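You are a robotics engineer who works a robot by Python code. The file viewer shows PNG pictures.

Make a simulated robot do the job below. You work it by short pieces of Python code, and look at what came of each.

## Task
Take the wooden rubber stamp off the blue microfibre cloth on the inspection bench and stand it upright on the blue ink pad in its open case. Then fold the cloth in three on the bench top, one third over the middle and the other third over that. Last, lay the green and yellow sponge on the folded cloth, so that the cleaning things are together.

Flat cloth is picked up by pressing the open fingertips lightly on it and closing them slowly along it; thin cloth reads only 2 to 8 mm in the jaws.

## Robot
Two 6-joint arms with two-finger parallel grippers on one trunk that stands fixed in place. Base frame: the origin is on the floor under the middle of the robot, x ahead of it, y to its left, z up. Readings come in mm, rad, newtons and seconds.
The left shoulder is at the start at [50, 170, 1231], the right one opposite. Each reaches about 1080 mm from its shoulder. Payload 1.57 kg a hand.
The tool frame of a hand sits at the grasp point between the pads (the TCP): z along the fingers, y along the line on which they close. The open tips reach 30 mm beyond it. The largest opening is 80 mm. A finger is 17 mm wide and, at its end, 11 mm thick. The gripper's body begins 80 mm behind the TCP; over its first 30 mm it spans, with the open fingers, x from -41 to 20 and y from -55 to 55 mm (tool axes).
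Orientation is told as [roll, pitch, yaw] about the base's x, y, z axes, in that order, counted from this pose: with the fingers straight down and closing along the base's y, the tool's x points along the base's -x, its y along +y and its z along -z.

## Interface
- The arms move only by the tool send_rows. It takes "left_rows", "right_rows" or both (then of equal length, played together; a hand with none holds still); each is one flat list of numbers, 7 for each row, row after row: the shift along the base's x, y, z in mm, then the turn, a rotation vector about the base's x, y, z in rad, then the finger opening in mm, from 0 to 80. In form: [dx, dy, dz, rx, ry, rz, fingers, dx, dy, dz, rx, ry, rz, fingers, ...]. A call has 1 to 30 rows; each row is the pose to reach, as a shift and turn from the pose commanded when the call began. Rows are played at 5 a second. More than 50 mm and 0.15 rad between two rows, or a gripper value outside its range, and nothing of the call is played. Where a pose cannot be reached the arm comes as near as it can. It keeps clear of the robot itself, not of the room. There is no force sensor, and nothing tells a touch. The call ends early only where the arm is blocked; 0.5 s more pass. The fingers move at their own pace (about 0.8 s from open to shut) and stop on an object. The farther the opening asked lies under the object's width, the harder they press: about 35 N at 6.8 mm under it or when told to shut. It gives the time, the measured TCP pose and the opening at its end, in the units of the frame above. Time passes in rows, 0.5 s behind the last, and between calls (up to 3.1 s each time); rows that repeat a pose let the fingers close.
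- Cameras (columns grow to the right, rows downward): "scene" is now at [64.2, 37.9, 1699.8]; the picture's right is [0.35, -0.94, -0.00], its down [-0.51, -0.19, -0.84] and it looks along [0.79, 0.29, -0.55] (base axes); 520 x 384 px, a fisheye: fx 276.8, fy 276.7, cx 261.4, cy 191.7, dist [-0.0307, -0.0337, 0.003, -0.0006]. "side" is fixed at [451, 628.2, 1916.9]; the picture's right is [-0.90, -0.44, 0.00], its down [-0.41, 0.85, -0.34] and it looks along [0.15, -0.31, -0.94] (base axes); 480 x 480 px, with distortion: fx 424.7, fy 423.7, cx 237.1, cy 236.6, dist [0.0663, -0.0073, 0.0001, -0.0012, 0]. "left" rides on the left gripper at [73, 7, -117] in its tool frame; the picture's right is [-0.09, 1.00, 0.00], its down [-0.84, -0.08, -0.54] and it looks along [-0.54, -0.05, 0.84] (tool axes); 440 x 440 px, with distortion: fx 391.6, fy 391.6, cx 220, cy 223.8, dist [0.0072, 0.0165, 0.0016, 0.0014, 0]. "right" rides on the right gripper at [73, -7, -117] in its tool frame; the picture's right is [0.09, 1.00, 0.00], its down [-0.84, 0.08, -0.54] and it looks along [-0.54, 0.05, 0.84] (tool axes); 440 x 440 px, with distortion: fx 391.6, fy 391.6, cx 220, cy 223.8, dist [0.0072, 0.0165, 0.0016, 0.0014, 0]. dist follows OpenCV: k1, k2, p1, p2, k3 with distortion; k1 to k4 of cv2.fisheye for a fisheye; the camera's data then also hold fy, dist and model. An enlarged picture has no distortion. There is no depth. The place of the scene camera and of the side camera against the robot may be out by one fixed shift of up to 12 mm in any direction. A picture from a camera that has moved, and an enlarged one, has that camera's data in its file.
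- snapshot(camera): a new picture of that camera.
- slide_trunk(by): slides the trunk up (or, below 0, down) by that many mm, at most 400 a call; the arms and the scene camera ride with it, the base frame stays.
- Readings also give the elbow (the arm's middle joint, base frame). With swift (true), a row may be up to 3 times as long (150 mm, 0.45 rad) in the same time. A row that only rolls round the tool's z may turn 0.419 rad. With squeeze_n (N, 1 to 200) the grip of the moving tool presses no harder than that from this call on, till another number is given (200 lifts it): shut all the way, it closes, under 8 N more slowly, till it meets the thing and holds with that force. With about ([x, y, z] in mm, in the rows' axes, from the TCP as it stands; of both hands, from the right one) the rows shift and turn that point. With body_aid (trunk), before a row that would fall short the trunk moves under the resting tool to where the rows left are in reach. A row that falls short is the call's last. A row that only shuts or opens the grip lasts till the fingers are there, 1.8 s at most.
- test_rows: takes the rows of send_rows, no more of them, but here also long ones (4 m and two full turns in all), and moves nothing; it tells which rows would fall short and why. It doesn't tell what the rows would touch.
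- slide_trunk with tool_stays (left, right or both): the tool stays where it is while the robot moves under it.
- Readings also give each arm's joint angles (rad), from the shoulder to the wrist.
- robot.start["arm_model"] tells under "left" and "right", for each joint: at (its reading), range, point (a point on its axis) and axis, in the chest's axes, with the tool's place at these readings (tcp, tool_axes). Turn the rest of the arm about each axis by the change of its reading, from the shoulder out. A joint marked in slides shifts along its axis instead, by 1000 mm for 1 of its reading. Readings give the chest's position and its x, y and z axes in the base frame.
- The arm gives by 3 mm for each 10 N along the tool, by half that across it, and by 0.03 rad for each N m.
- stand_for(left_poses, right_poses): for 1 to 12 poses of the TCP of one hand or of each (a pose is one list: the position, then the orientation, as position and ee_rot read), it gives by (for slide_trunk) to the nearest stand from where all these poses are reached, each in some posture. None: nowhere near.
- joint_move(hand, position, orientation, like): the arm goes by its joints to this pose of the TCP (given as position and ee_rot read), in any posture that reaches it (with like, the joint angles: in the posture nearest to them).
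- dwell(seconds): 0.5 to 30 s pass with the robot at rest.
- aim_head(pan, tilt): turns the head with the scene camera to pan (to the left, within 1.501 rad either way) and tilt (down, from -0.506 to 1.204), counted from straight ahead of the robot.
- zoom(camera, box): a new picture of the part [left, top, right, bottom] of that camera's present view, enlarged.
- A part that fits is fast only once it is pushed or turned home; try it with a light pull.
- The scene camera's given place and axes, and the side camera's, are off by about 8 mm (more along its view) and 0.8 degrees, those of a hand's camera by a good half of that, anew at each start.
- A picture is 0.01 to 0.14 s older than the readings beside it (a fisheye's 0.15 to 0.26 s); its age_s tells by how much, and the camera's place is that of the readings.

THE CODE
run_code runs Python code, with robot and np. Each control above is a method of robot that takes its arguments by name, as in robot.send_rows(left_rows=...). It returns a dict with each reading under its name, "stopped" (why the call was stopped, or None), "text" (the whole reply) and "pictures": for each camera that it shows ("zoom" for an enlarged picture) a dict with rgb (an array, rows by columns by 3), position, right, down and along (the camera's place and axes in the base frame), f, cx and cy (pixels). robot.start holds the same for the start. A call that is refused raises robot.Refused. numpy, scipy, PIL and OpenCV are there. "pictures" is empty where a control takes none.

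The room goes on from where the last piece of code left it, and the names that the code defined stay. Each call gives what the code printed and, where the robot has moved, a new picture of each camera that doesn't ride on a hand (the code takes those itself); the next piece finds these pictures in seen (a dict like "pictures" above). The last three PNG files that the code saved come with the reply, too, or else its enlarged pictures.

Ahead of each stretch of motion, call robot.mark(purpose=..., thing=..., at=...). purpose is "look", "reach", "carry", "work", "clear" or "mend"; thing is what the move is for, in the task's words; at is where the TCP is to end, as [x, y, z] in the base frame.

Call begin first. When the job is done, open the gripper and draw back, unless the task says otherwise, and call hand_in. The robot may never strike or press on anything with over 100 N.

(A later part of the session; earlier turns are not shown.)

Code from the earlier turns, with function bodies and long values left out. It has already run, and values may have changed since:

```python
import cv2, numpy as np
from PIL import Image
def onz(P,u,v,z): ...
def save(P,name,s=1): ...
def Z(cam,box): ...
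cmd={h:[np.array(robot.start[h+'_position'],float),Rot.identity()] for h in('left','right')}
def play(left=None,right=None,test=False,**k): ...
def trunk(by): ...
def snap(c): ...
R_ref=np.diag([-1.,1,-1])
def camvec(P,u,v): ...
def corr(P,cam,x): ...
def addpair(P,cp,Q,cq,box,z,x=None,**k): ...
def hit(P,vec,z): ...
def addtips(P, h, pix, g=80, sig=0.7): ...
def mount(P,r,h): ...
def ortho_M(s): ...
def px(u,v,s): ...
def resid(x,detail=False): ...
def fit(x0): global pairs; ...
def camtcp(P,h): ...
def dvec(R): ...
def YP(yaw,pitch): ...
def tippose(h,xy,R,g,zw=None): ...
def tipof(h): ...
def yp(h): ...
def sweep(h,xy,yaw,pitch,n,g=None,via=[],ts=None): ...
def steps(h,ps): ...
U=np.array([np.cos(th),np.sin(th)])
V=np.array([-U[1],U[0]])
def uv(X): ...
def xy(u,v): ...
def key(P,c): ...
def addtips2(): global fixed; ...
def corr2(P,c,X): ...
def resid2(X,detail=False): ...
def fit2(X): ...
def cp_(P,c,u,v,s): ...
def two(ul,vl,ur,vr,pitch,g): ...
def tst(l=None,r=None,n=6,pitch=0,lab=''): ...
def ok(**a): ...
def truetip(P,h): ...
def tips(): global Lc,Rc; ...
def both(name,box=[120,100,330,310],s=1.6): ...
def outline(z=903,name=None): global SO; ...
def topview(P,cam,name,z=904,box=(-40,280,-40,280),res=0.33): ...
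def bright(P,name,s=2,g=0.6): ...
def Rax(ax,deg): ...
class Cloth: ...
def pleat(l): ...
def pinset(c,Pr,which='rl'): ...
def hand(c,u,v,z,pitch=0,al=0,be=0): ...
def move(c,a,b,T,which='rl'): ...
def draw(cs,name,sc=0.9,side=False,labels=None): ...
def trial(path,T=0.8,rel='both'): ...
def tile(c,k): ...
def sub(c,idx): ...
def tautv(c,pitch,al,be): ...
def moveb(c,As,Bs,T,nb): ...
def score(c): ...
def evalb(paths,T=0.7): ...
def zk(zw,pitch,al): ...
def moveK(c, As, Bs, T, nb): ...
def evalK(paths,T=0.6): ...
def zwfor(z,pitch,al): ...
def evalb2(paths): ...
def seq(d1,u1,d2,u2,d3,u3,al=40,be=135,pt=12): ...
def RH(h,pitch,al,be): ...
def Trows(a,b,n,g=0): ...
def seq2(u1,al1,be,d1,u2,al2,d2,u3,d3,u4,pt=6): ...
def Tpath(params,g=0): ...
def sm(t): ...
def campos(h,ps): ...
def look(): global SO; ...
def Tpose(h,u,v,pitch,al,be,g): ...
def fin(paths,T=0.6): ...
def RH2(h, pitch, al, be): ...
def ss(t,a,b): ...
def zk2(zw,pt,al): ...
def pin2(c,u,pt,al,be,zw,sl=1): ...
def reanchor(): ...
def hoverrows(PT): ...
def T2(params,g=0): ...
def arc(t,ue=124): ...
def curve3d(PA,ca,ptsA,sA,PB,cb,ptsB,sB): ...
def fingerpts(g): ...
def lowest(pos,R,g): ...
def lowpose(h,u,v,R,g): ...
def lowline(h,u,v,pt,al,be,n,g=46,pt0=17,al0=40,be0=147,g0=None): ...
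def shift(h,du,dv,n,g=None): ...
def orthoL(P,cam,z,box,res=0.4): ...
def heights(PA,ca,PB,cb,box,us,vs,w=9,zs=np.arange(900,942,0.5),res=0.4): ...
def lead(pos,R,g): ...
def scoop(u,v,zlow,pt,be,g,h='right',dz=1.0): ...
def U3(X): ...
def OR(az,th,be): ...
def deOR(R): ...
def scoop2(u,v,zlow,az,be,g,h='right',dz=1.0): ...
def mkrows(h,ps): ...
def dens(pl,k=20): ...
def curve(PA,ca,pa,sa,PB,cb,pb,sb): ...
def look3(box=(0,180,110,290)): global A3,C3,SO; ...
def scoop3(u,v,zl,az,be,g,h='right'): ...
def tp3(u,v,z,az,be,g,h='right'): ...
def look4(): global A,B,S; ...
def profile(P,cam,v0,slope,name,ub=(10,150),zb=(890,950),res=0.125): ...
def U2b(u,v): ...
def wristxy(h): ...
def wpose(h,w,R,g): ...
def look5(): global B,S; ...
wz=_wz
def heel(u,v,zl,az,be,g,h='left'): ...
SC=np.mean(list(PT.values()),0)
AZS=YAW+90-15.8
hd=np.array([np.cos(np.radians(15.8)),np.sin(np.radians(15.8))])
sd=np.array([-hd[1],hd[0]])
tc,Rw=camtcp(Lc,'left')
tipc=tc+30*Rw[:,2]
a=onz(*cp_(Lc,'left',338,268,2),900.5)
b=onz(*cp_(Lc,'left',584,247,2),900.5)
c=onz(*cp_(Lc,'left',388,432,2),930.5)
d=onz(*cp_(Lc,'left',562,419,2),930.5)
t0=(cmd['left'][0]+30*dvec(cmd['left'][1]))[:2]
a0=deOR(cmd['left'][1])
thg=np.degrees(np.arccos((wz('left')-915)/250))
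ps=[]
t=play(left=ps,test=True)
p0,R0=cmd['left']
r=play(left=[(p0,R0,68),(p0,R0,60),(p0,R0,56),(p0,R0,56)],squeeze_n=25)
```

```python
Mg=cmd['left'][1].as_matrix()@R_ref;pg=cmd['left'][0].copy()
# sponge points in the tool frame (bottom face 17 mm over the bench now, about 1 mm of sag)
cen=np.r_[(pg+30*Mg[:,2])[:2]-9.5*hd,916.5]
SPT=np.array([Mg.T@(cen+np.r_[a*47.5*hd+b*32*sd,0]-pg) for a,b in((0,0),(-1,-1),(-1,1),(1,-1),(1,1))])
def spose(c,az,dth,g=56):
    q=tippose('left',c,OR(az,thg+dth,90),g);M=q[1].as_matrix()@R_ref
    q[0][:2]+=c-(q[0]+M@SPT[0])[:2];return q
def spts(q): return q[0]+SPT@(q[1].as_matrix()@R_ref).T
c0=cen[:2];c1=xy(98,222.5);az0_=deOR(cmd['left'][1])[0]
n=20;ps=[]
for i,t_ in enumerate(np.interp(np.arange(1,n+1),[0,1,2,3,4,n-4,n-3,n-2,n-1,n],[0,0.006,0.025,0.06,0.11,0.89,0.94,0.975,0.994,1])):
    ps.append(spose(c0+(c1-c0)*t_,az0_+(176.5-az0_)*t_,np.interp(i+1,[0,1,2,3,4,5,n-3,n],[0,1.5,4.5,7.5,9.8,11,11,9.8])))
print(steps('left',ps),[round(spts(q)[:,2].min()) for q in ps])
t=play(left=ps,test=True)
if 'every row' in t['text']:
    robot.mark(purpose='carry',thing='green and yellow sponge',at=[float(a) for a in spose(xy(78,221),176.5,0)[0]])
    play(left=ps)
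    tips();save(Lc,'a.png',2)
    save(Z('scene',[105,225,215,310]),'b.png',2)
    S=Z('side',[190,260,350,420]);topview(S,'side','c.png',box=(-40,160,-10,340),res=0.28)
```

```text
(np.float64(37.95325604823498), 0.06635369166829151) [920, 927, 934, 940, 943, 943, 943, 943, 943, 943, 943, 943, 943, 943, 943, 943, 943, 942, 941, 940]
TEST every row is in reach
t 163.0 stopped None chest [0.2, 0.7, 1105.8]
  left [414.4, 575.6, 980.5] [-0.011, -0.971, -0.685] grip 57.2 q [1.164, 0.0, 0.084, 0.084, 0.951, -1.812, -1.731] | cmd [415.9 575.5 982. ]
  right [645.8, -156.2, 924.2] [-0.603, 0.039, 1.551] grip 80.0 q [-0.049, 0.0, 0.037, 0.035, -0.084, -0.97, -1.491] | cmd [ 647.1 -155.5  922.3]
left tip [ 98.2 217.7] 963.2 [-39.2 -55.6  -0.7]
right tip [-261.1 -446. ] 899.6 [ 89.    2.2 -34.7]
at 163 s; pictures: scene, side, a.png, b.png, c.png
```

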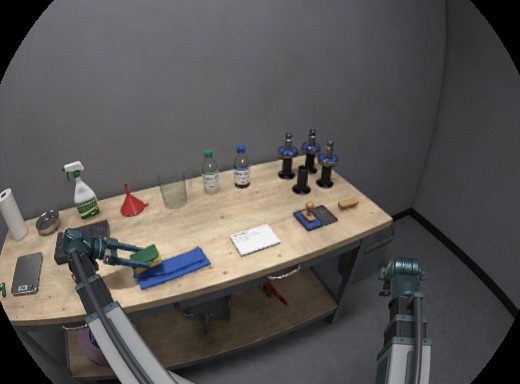

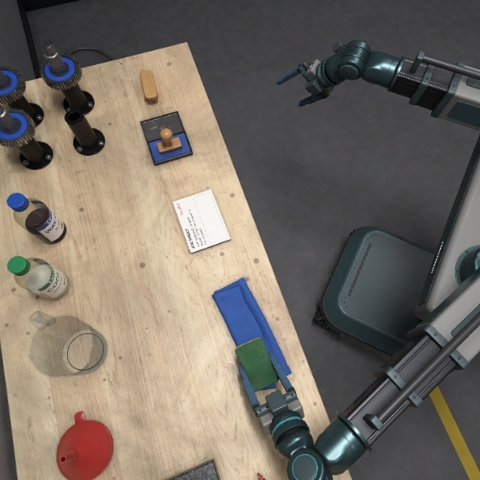

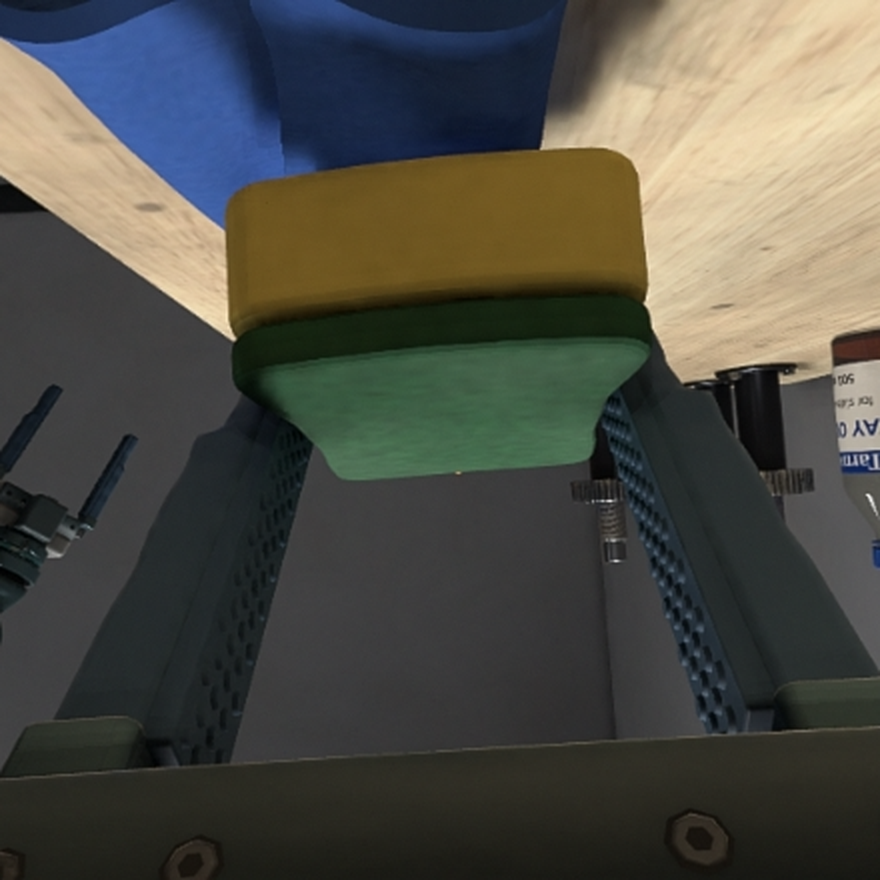

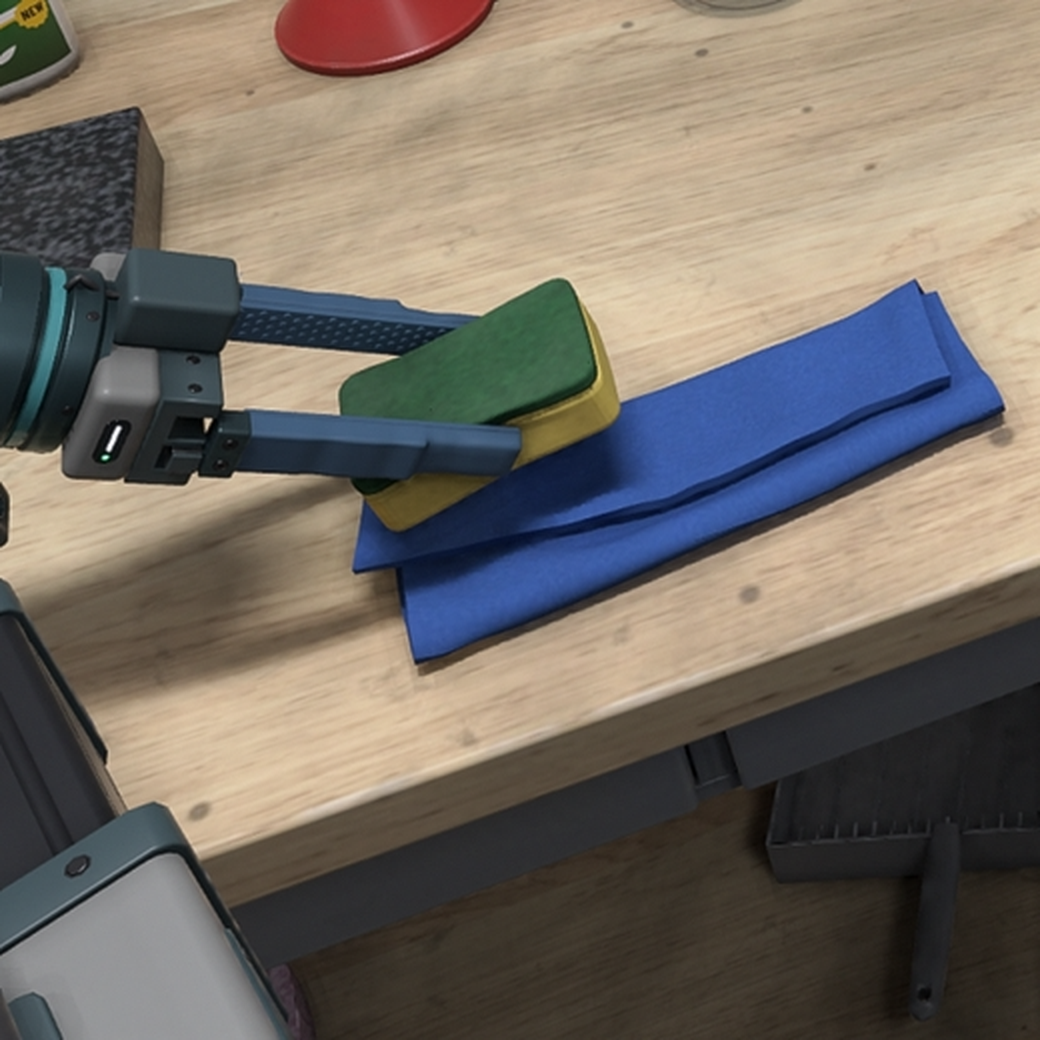

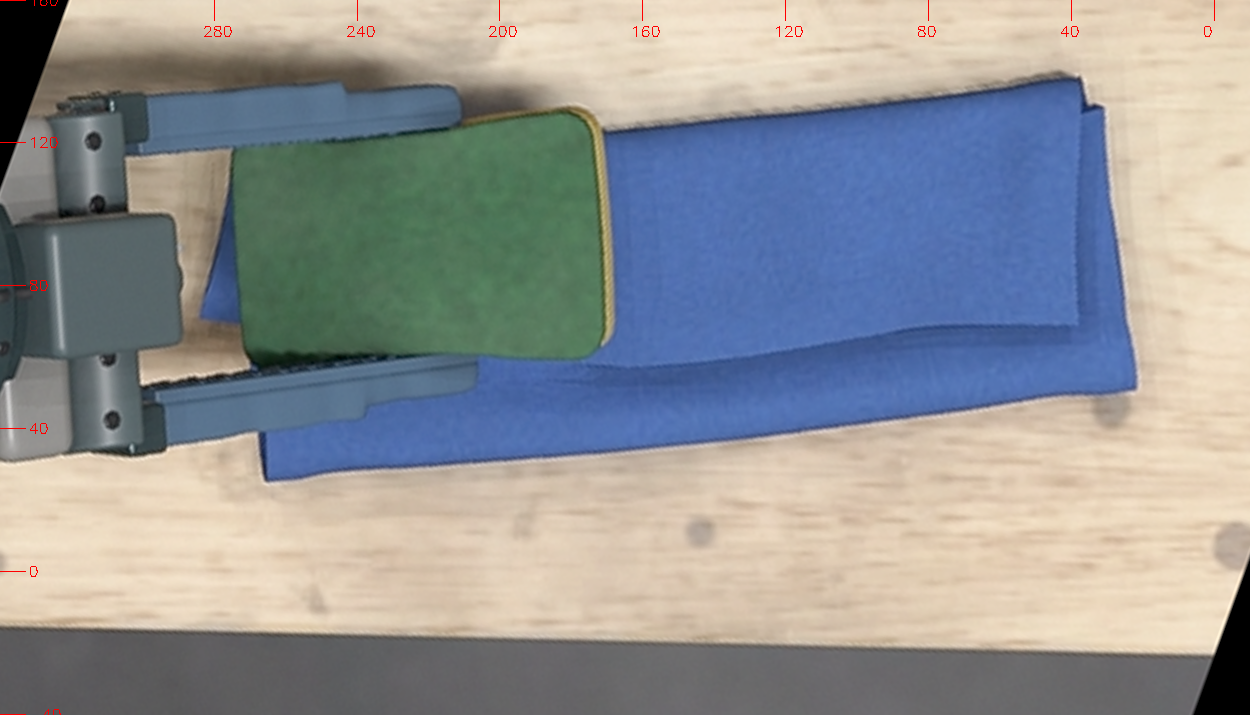

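```python
way=[(98,222.5,8.4),(97,222.5,6.6),(93.5,221.8,5.2),(88.5,221,4.0),(83.5,220,2.9),(80,219.3,1.8),(78,219,0.8),(77.5,219,0.2)]
ps=[spose(xy(u_,v_),176.5,d_) for u_,v_,d_ in way];print(steps('left',ps),[spts(q)[[1,3],2].round(1).tolist() for q in ps],lowest(ps[-1][0],ps[-1][1],57)[0][2])
t=play(left=ps,test=True)
if 'every row' in t['text']:
    play(left=ps)
    tips();save(Lc,'a.png',2)
    save(Z('scene',[105,225,215,310]),'b.png',2)
    S=Z('side',[190,260,350,420]);topview(S,'side','c.png',box=(-40,160,-10,340),res=0.28)
```

```text
(np.float64(6.28727220170167), 0.031415926535898024) [[936.4, 950.3], [931.8, 942.8], [928.4, 937.0], [925.5, 932.1], [922.9, 927.8], [920.4, 923.4], [918.2, 919.6], [916.9, 917.3]] 926.869920798041
TEST every row is in reach
t 164.9 stopped None chest [0.2, 0.6, 1105.8]
  left [407.8, 553.5, 953.3] [-0.009, -0.803, -0.69] grip 57.2 q [1.119, 0.0, 0.07, 0.07, 0.789, -1.747, -1.737] | cmd [408.8 554.4 953.5]
  right [645.8, -156.3, 924.2] [-0.603, 0.039, 1.551] grip 80.0 q [-0.049, 0.0, 0.037, 0.035, -0.084, -0.97, -1.491] | cmd [ 647.1 -155.5  922.3]
left tip [ 77.  211.6] 932.3 [-39.4 -46.   -0.6]
right tip [-261.2 -446.1] 899.6 [ 89.    2.2 -34.7]
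at 165 s; pictures: scene, side, a.png, b.png, c.png
```

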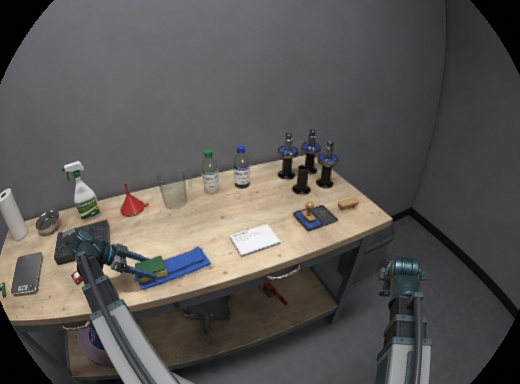

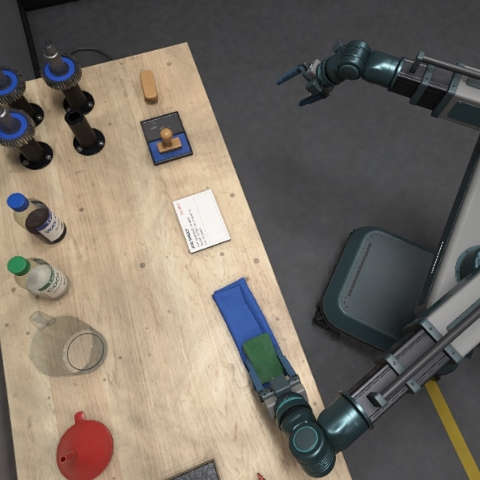

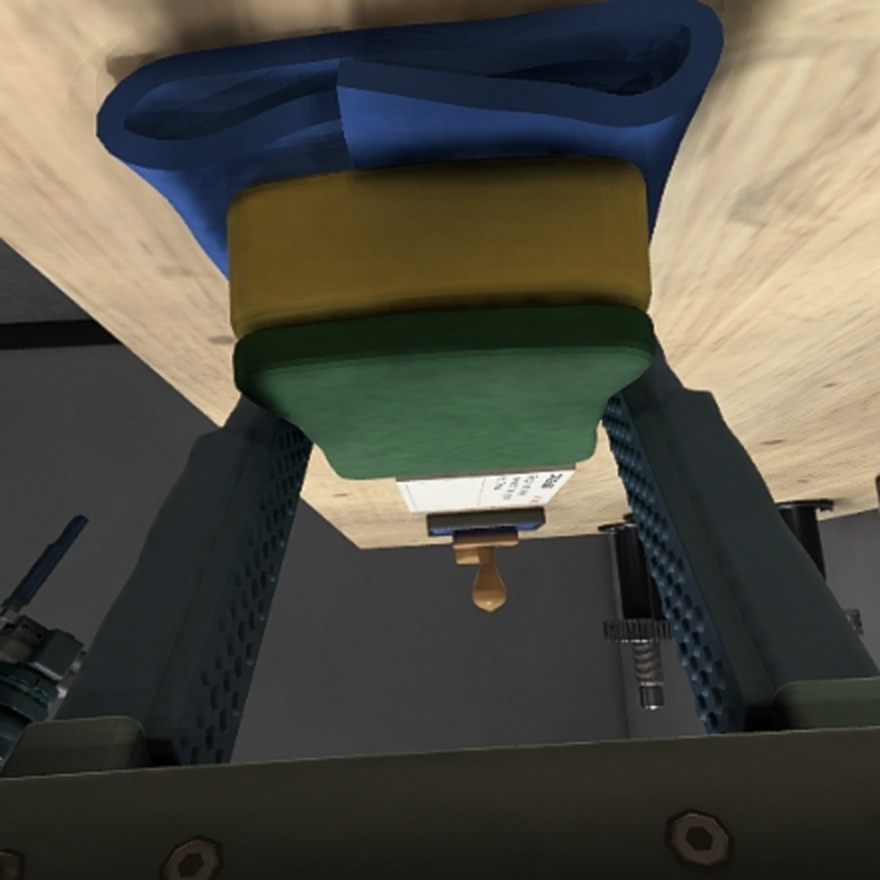

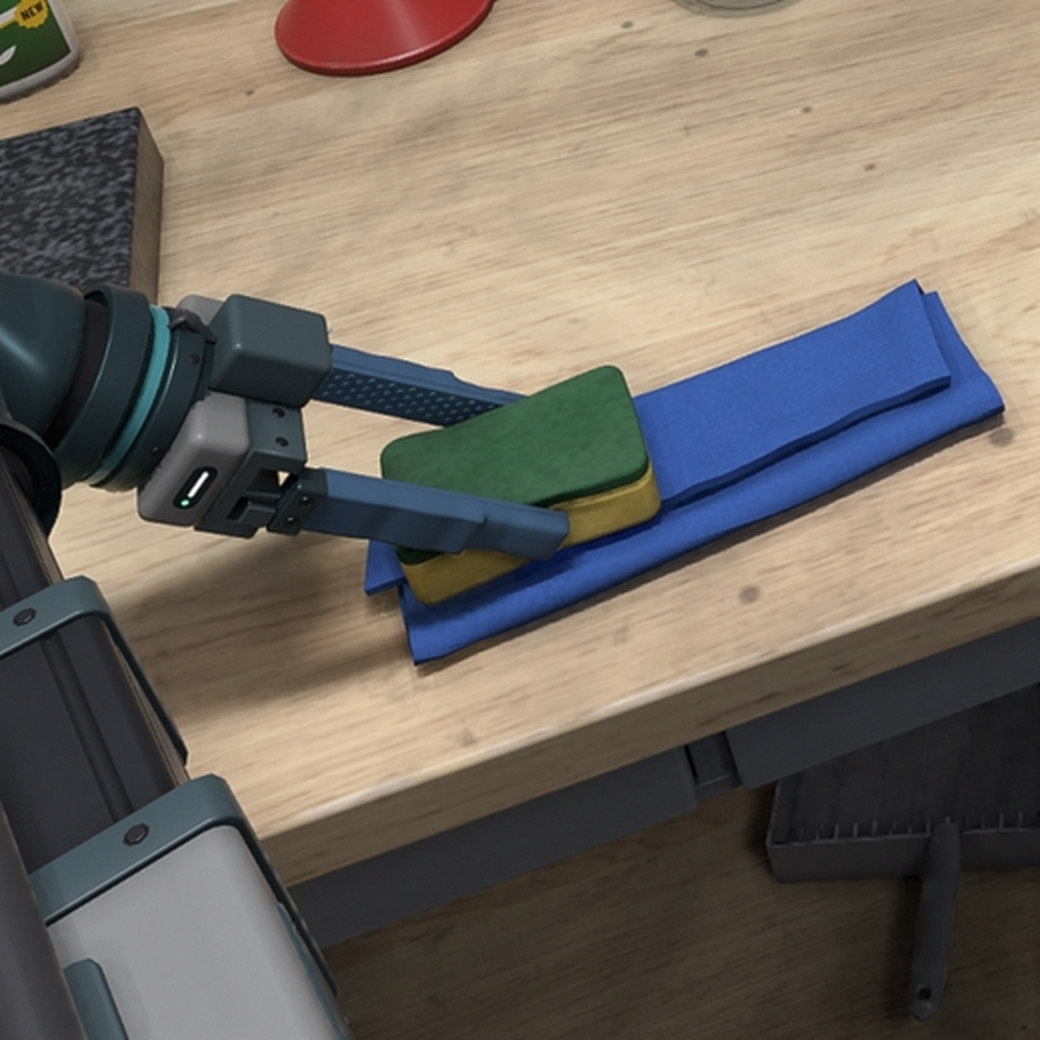

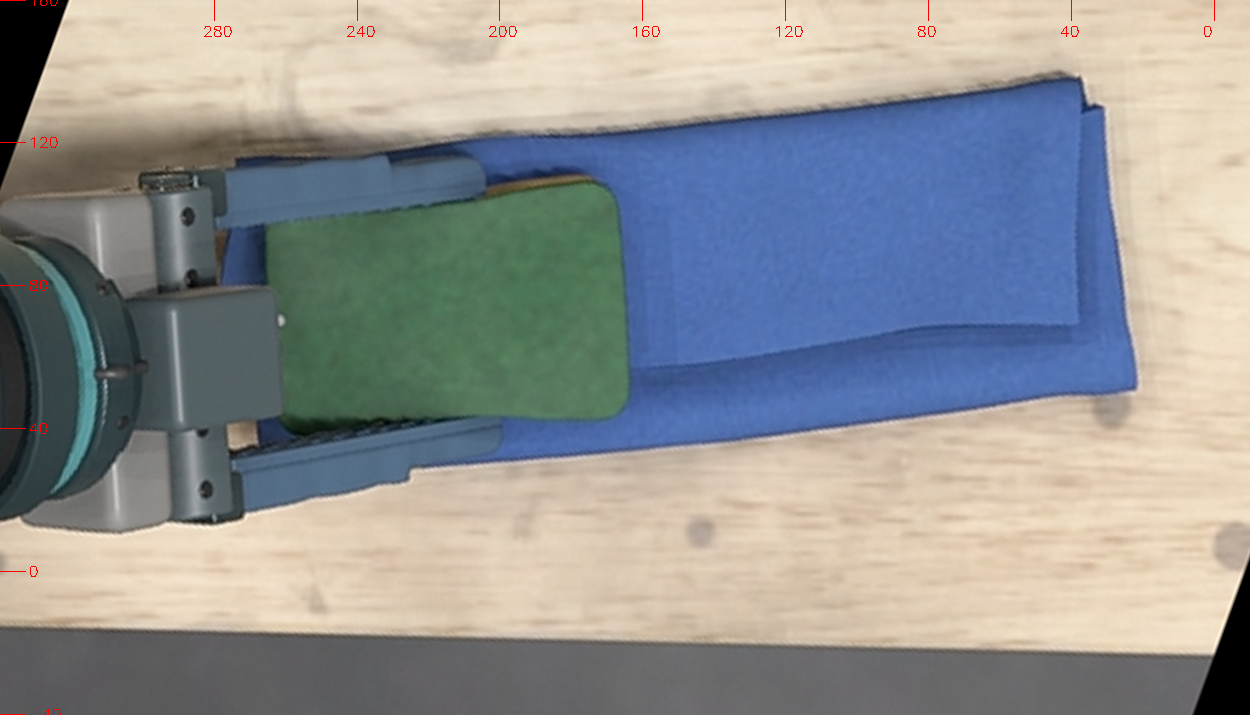

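```python
B=Z('left',[40,0,370,110]);print(B['rgb'].shape)
profile(B,'left',265,0.09,'a.png',ub=(15,135),zb=(890,945),res=0.11)
C=Z('scene',[132,258,162,293]);save(C,'c.png',2)
im=np.array(B['rgb']).astype(float);im=(255*(im/255)**0.55).astype(np.uint8);Image.fromarray(im).resize((im.shape[1]*3,im.shape[0]*3),Image.LANCZOS).save('b.png')
```

```text
(440, 440, 3)
at 165 s; pictures: a.png, c.png, b.png
```

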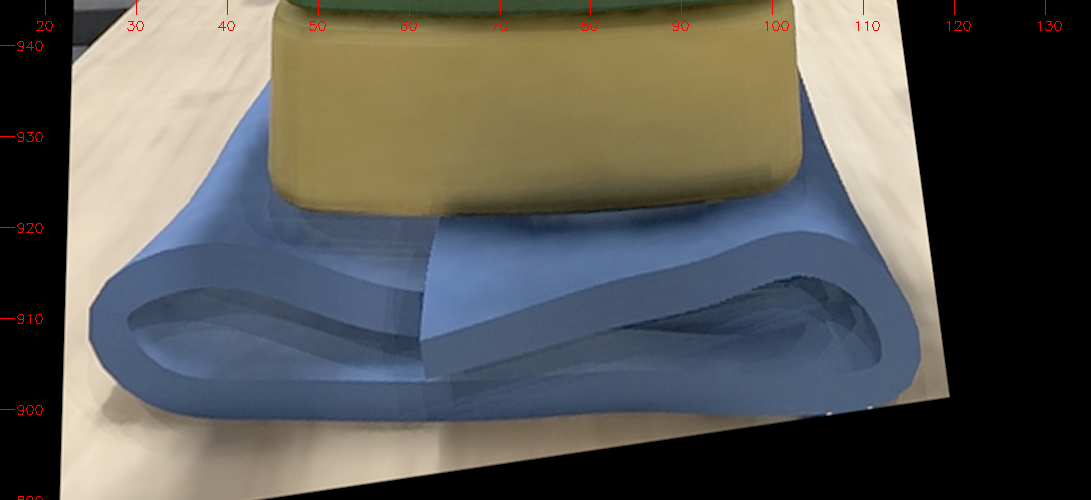

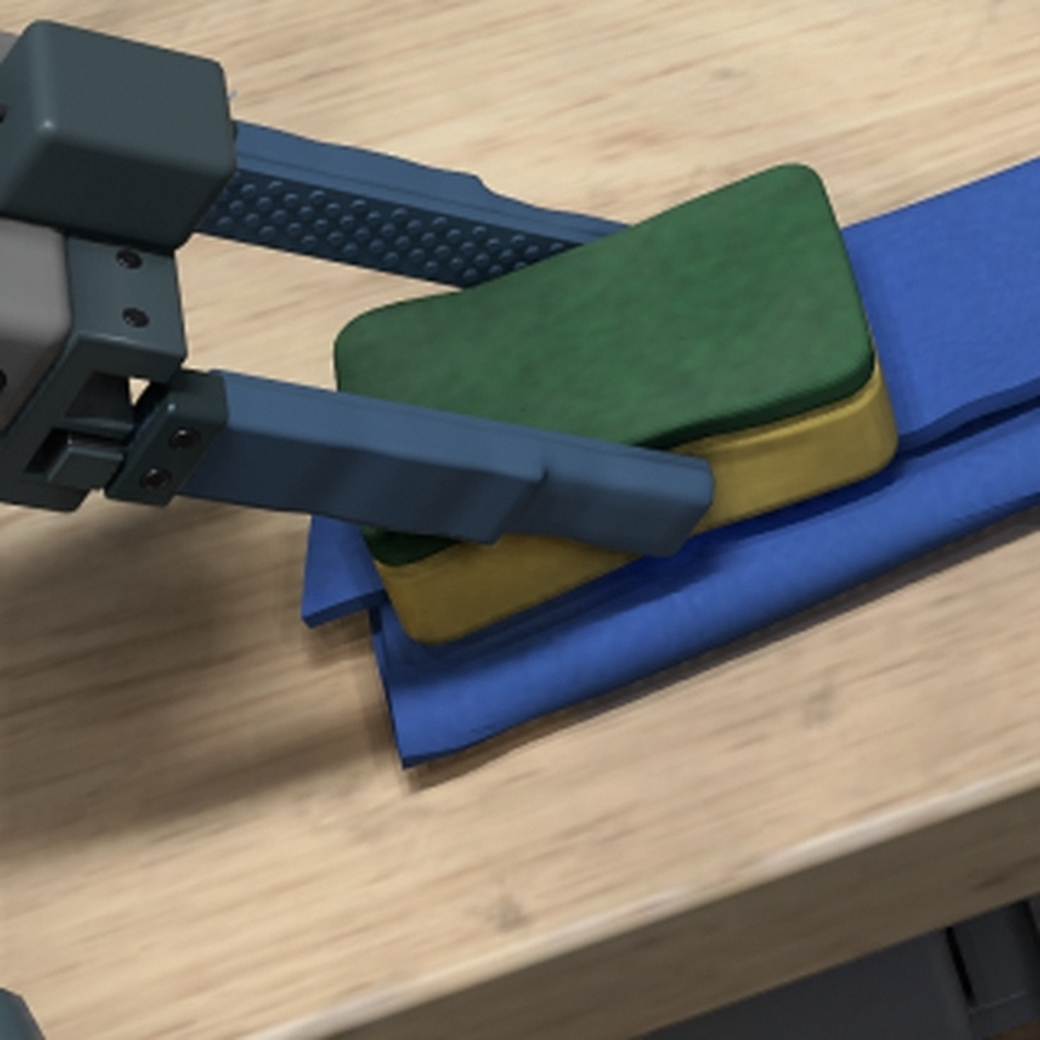

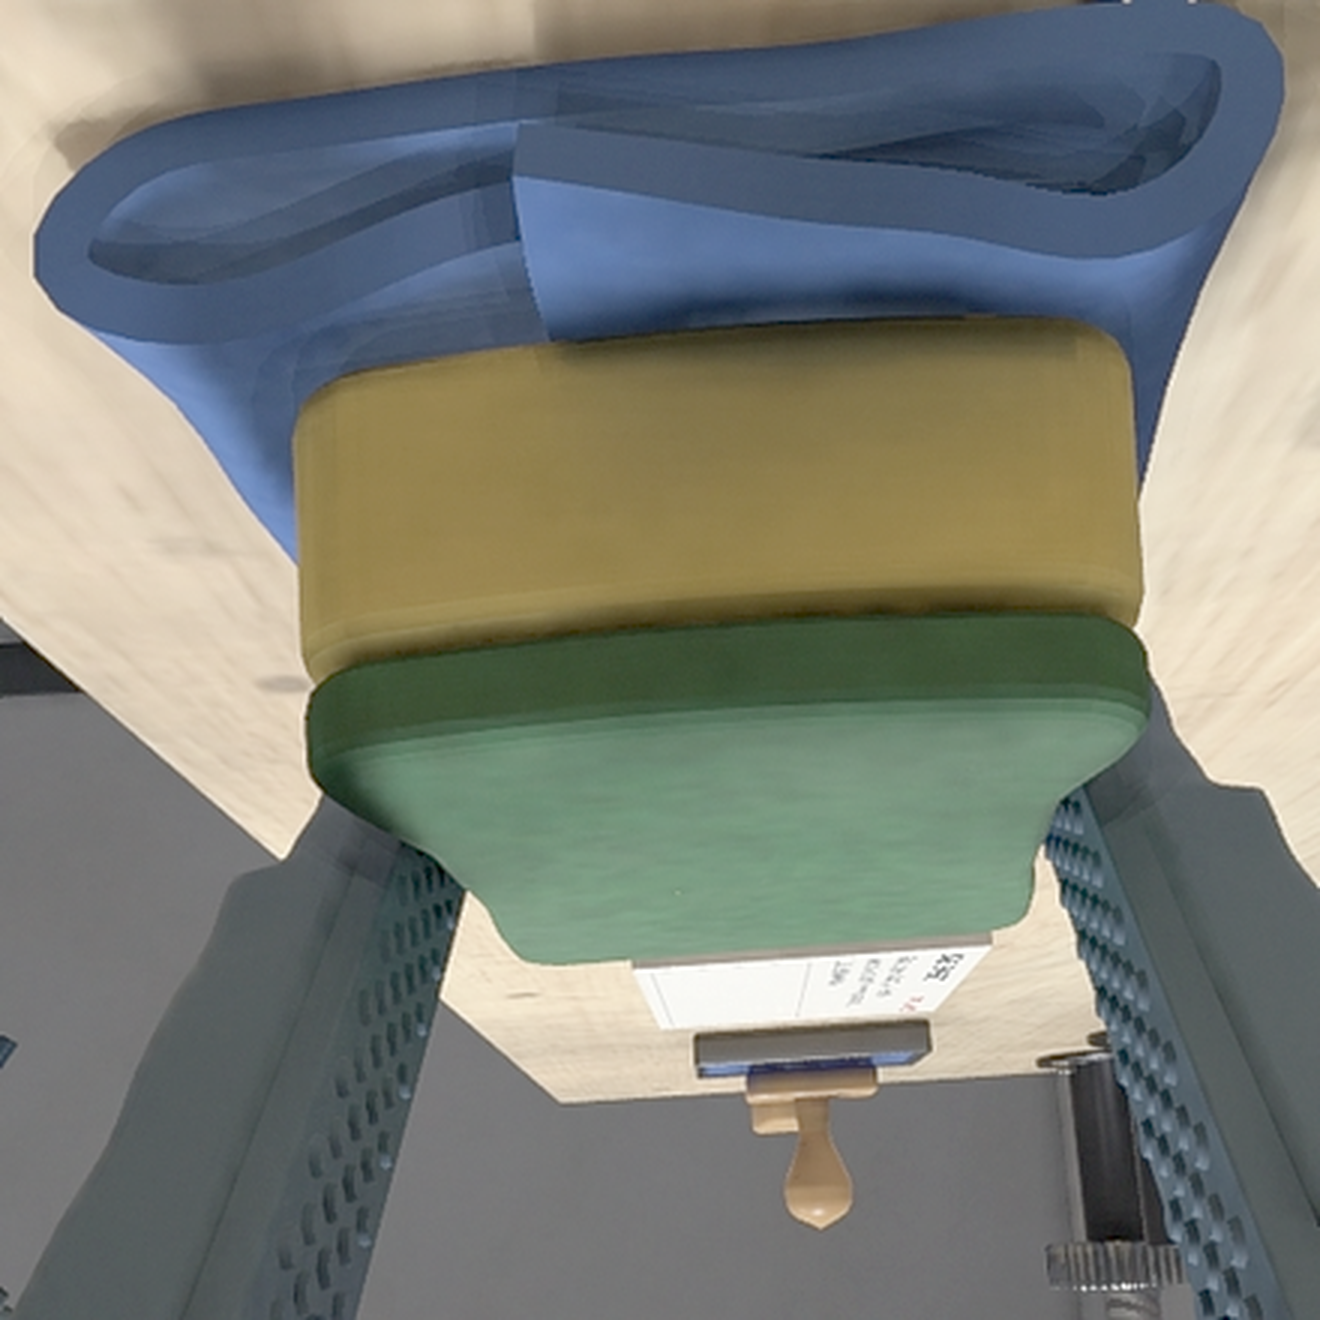

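```python
way=[(75.5,218.8,0.2),(72.5,218.5,0.15),(70,218.2,0.1),(69,218.1,0.1)]
ps=[spose(xy(u_,v_),176.5,d_) for u_,v_,d_ in way]
t=play(left=ps,test=True)
if 'every row' in t['text']:
    robot.mark(purpose='carry',thing='green and yellow sponge',at=[float(a) for a in ps[-1][0]])
    play(left=ps)
    tips()
    B=Z('left',[40,0,370,110]);profile(B,'left',265,0.09,'a.png',ub=(15,135),zb=(890,945),res=0.11)
    save(Z('scene',[105,225,215,310]),'b.png',2)
    S=Z('side',[190,260,350,420]);topview(S,'side','c.png',box=(-40,160,-10,340),res=0.28)
```

```text
TEST every row is in reach
t 165.9 stopped None chest [0.2, 0.6, 1105.8]
  left [402.4, 546.3, 951.8] [-0.009, -0.802, -0.691] grip 57.2 q [1.121, 0.0, 0.065, 0.066, 0.787, -1.749, -1.74] | cmd [403.6 547.6 953.2]
  right [645.8, -156.4, 924.2] [-0.603, 0.039, 1.551] grip 80.0 q [-0.049, 0.0, 0.037, 0.035, -0.084, -0.97, -1.491] | cmd [ 647.1 -155.5  922.3]
left tip [ 67.1 209.3] 932.8 [-39.4 -46.   -0.5]
right tip [-261.2 -446.1] 899.6 [ 89.    2.2 -34.7]
at 166 s; pictures: scene, side, a.png, b.png, c.png
```

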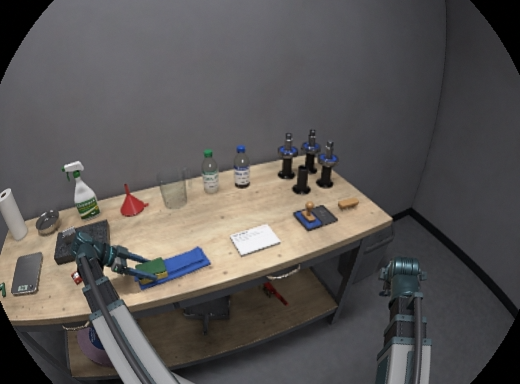

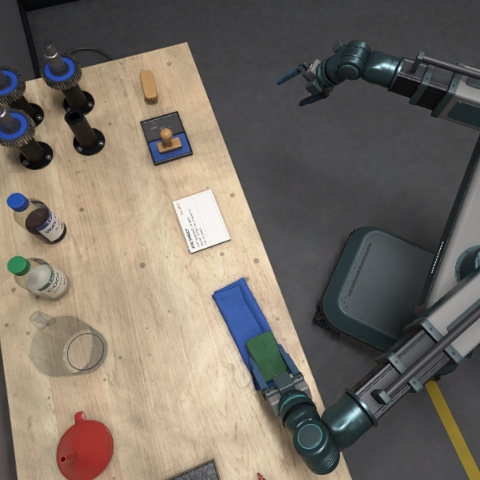

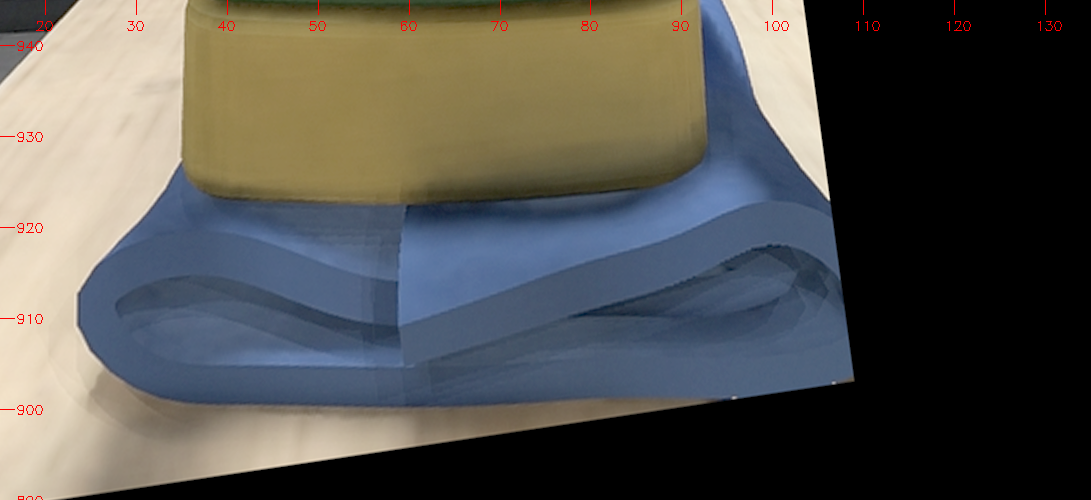

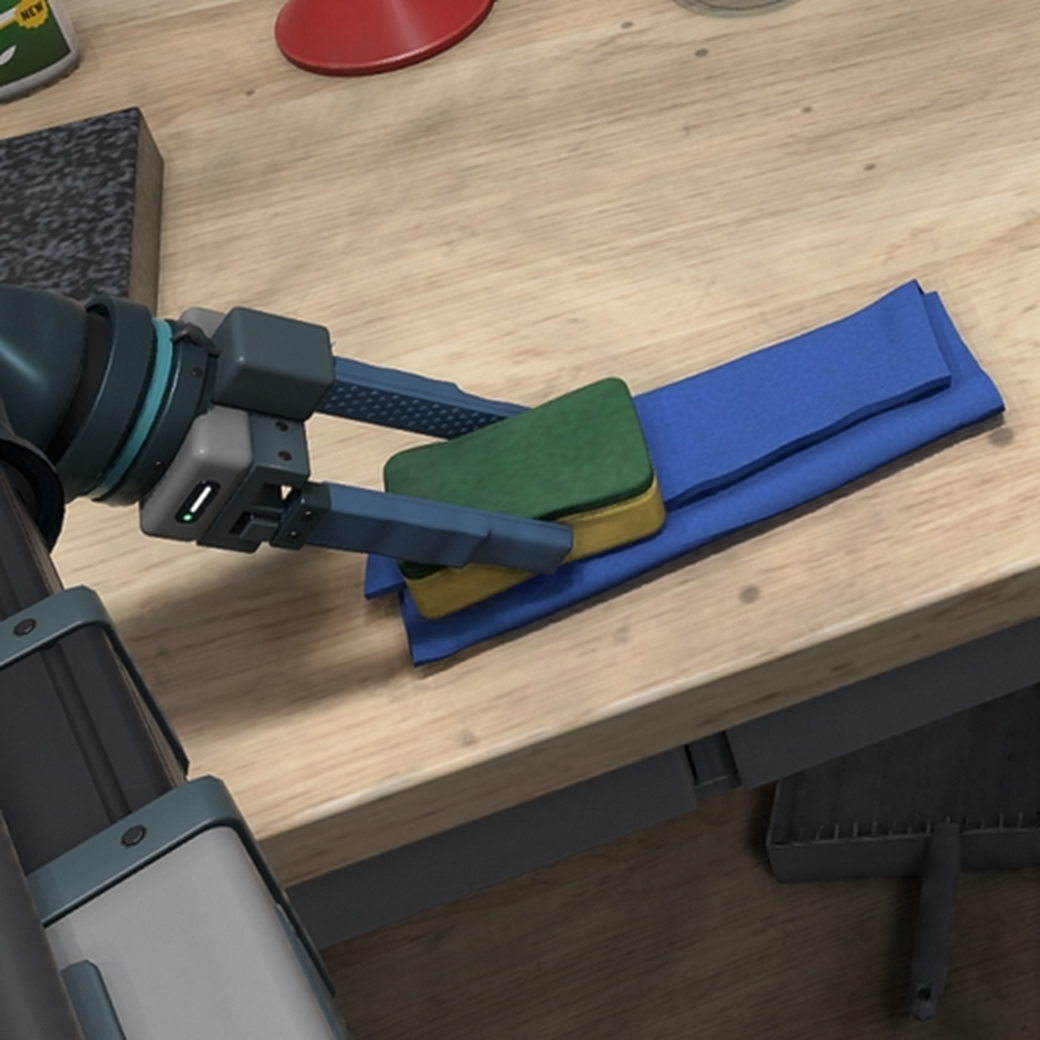

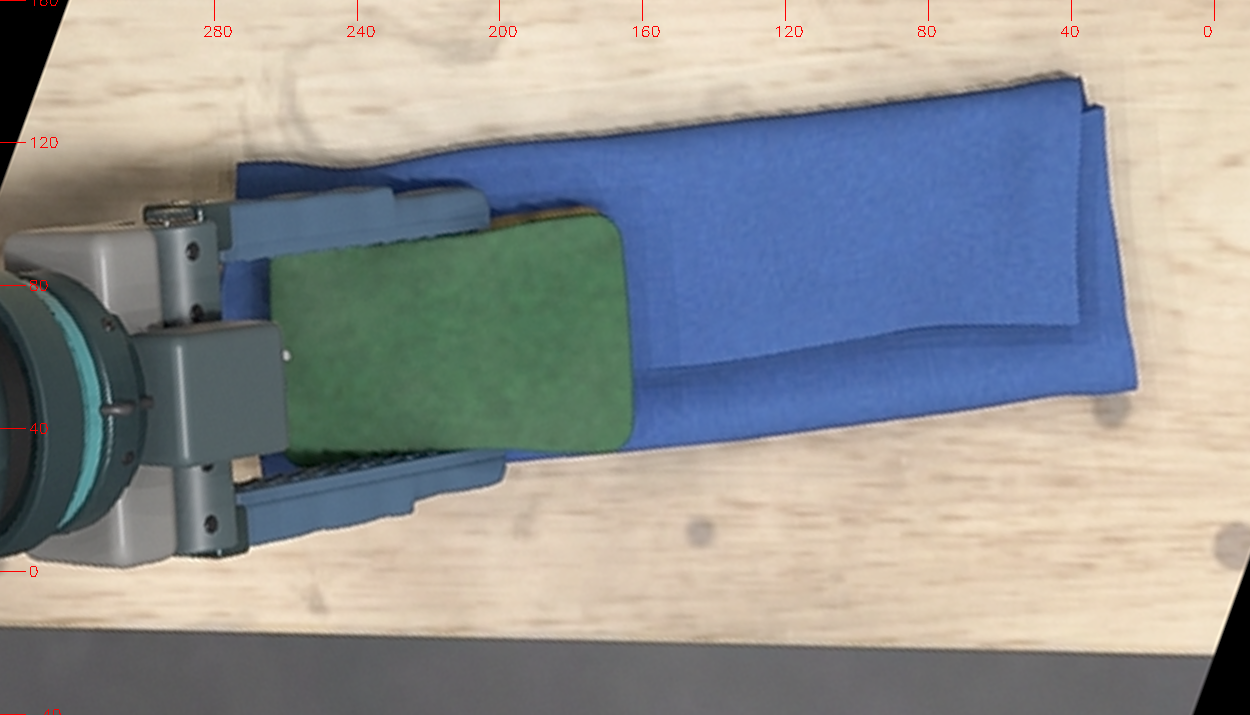

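```python
p0,R0=cmd['left'];a0=deOR(R0);t0=(p0+30*dvec(R0))[:2];hb=-(np.sin(np.radians(176.5))*U+np.cos(np.radians(176.5))*V)
ps=[(p0,R0,66),(p0,R0,76),(p0,R0,80)]
for d_,dt in [(3,1),(11,3.5),(26,7),(50,11),(80,14),(108,16),(128,17.2),(136,17.6)]:
    ps.append(tippose('left',t0+d_*hb,OR(176.5-6*max(0,d_-60)/76,a0[1]+dt,90),80))
print(steps('left',ps))
t=play(left=ps,test=True)
if 'every row' in t['text']:
    robot.mark(purpose='clear',thing='green and yellow sponge',at=[float(a) for a in ps[-1][0]])
    play(left=ps,squeeze_n=200)
    tips();save(Lc,'a.png',2)
    save(Z('scene',[115,230,220,305]),'b.png',2)
    S=Z('side',[190,260,350,420]);topview(S,'side','c.png',box=(-40,160,-10,340),res=0.28)
```

```text
(np.float64(32.34521001123119), 0.0698131700797732)
TEST every row is in reach
t 169.4 stopped None chest [-0.0, 0.8, 1105.8]
  left [290.7, 636.6, 1006.9] [-0.013, -1.106, -0.583] grip 80.0 q [1.436, 0.0, 0.089, 0.091, 1.061, -1.981, -1.785] | cmd [ 294.   636.6 1008.1]
  right [645.7, -156.1, 924.3] [-0.603, 0.039, 1.551] grip 80.0 q [-0.049, 0.0, 0.037, 0.035, -0.084, -0.97, -1.491] | cmd [ 647.1 -155.5  922.3]
left tip [ 58.1 347. ] 993.8 [-33.5 -63.4  -0.6]
right tip [-261.1 -445.8] 899.8 [ 89.    2.2 -34.7]
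at 169 s; pictures: scene, side, a.png, b.png, c.png
```

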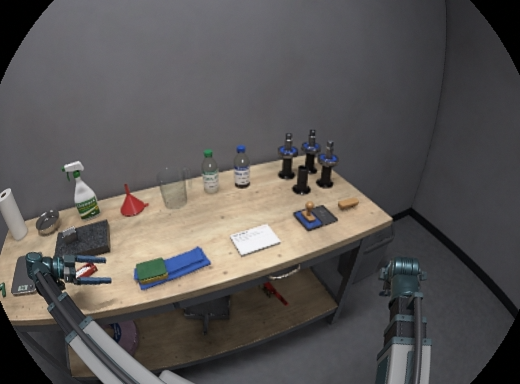

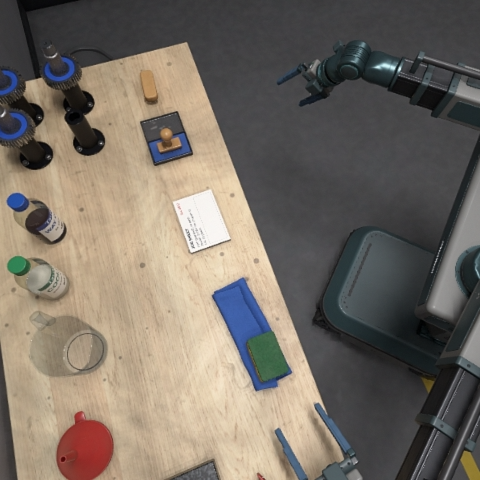

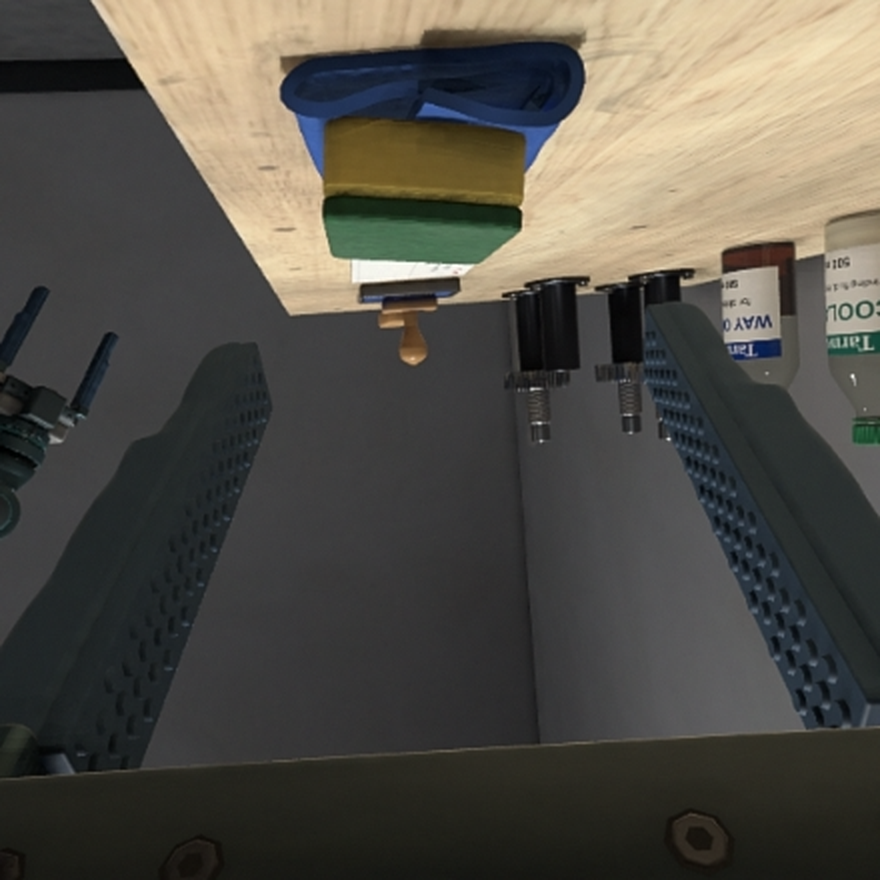

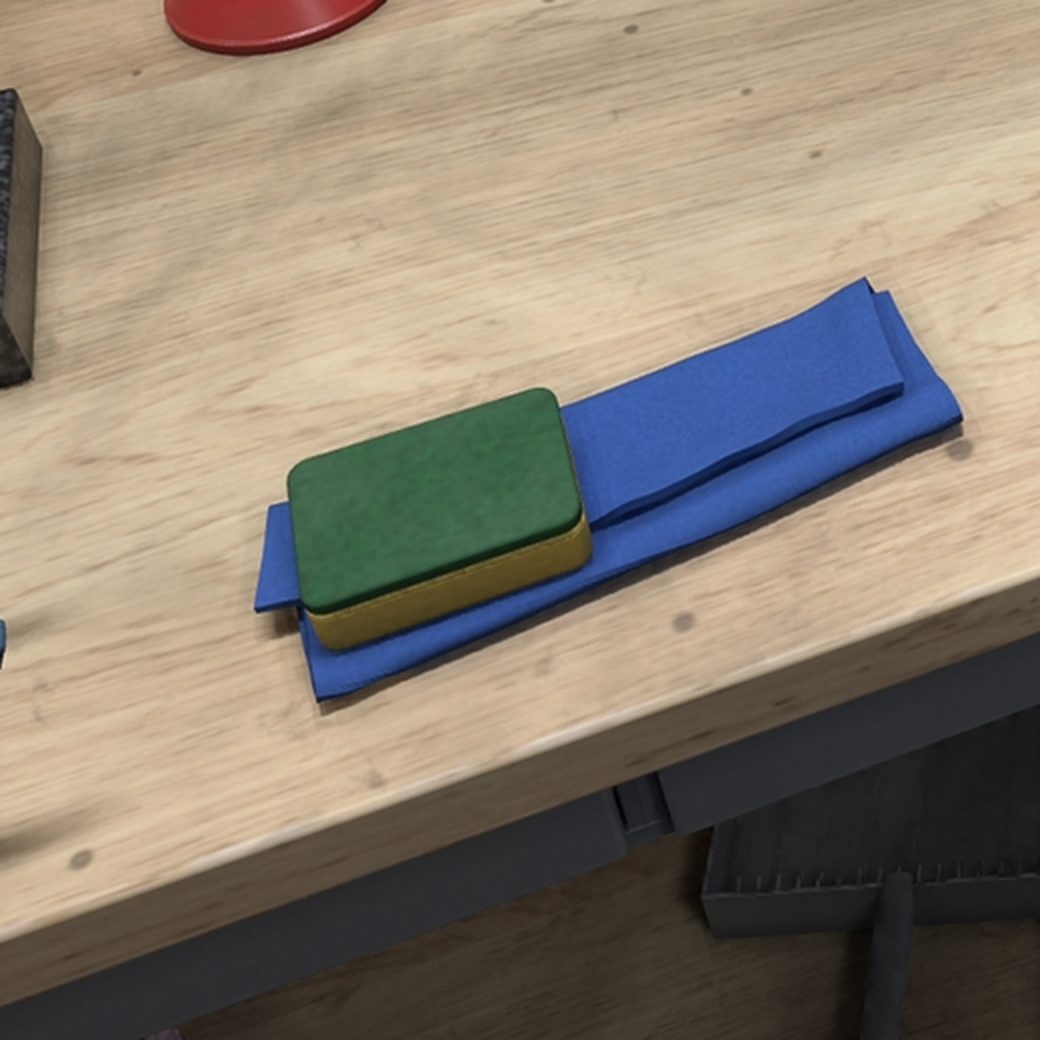

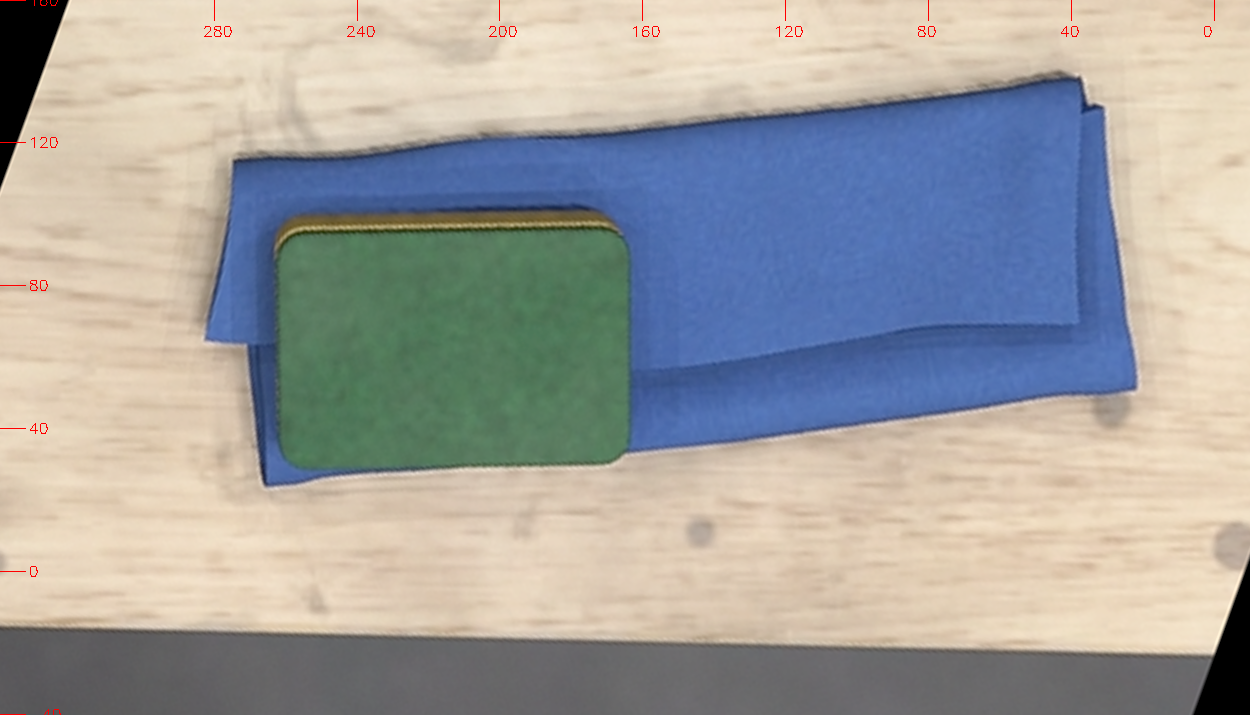

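```python
S_a=Z('side',[190,260,350,420])
robot.dwell(seconds=3)
S_b=Z('side',[190,260,350,420])
g=lambda P:cv2.GaussianBlur(np.array(P['rgb']).astype(np.float32),(0,0),1.5)
d=np.abs(g(S_a)-g(S_b)).max(-1);print('change in 3 s: max',d.max(),'share>25',(d>25).mean())
s0=np.array(robot.start['pictures']['side']['rgb']).astype(np.uint8);s1=np.array(snap('side')['rgb']).astype(np.uint8)
Image.fromarray(np.concatenate([s0,s1],1)).resize((1728,864),Image.LANCZOS).save('a.png')
a=np.array(Z('scene',[285,190,345,240])['rgb']).astype(np.uint8);b=np.array(Z('side',[130,100,205,175])['rgb']).astype(np.uint8)
a=cv2.resize(a,(800,800),interpolation=cv2.INTER_CUBIC);b=cv2.resize(b,(800,800),interpolation=cv2.INTER_CUBIC)
Image.fromarray(np.concatenate([a,b],1)).save('b.png')
B=Z('left',[130,10,310,140]);save(B,'c.png',2)
```

```text
change in 3 s: max 37.782654 share>25 0.00078125
at 172 s; pictures: scene, side, a.png, b.png, c.png
```

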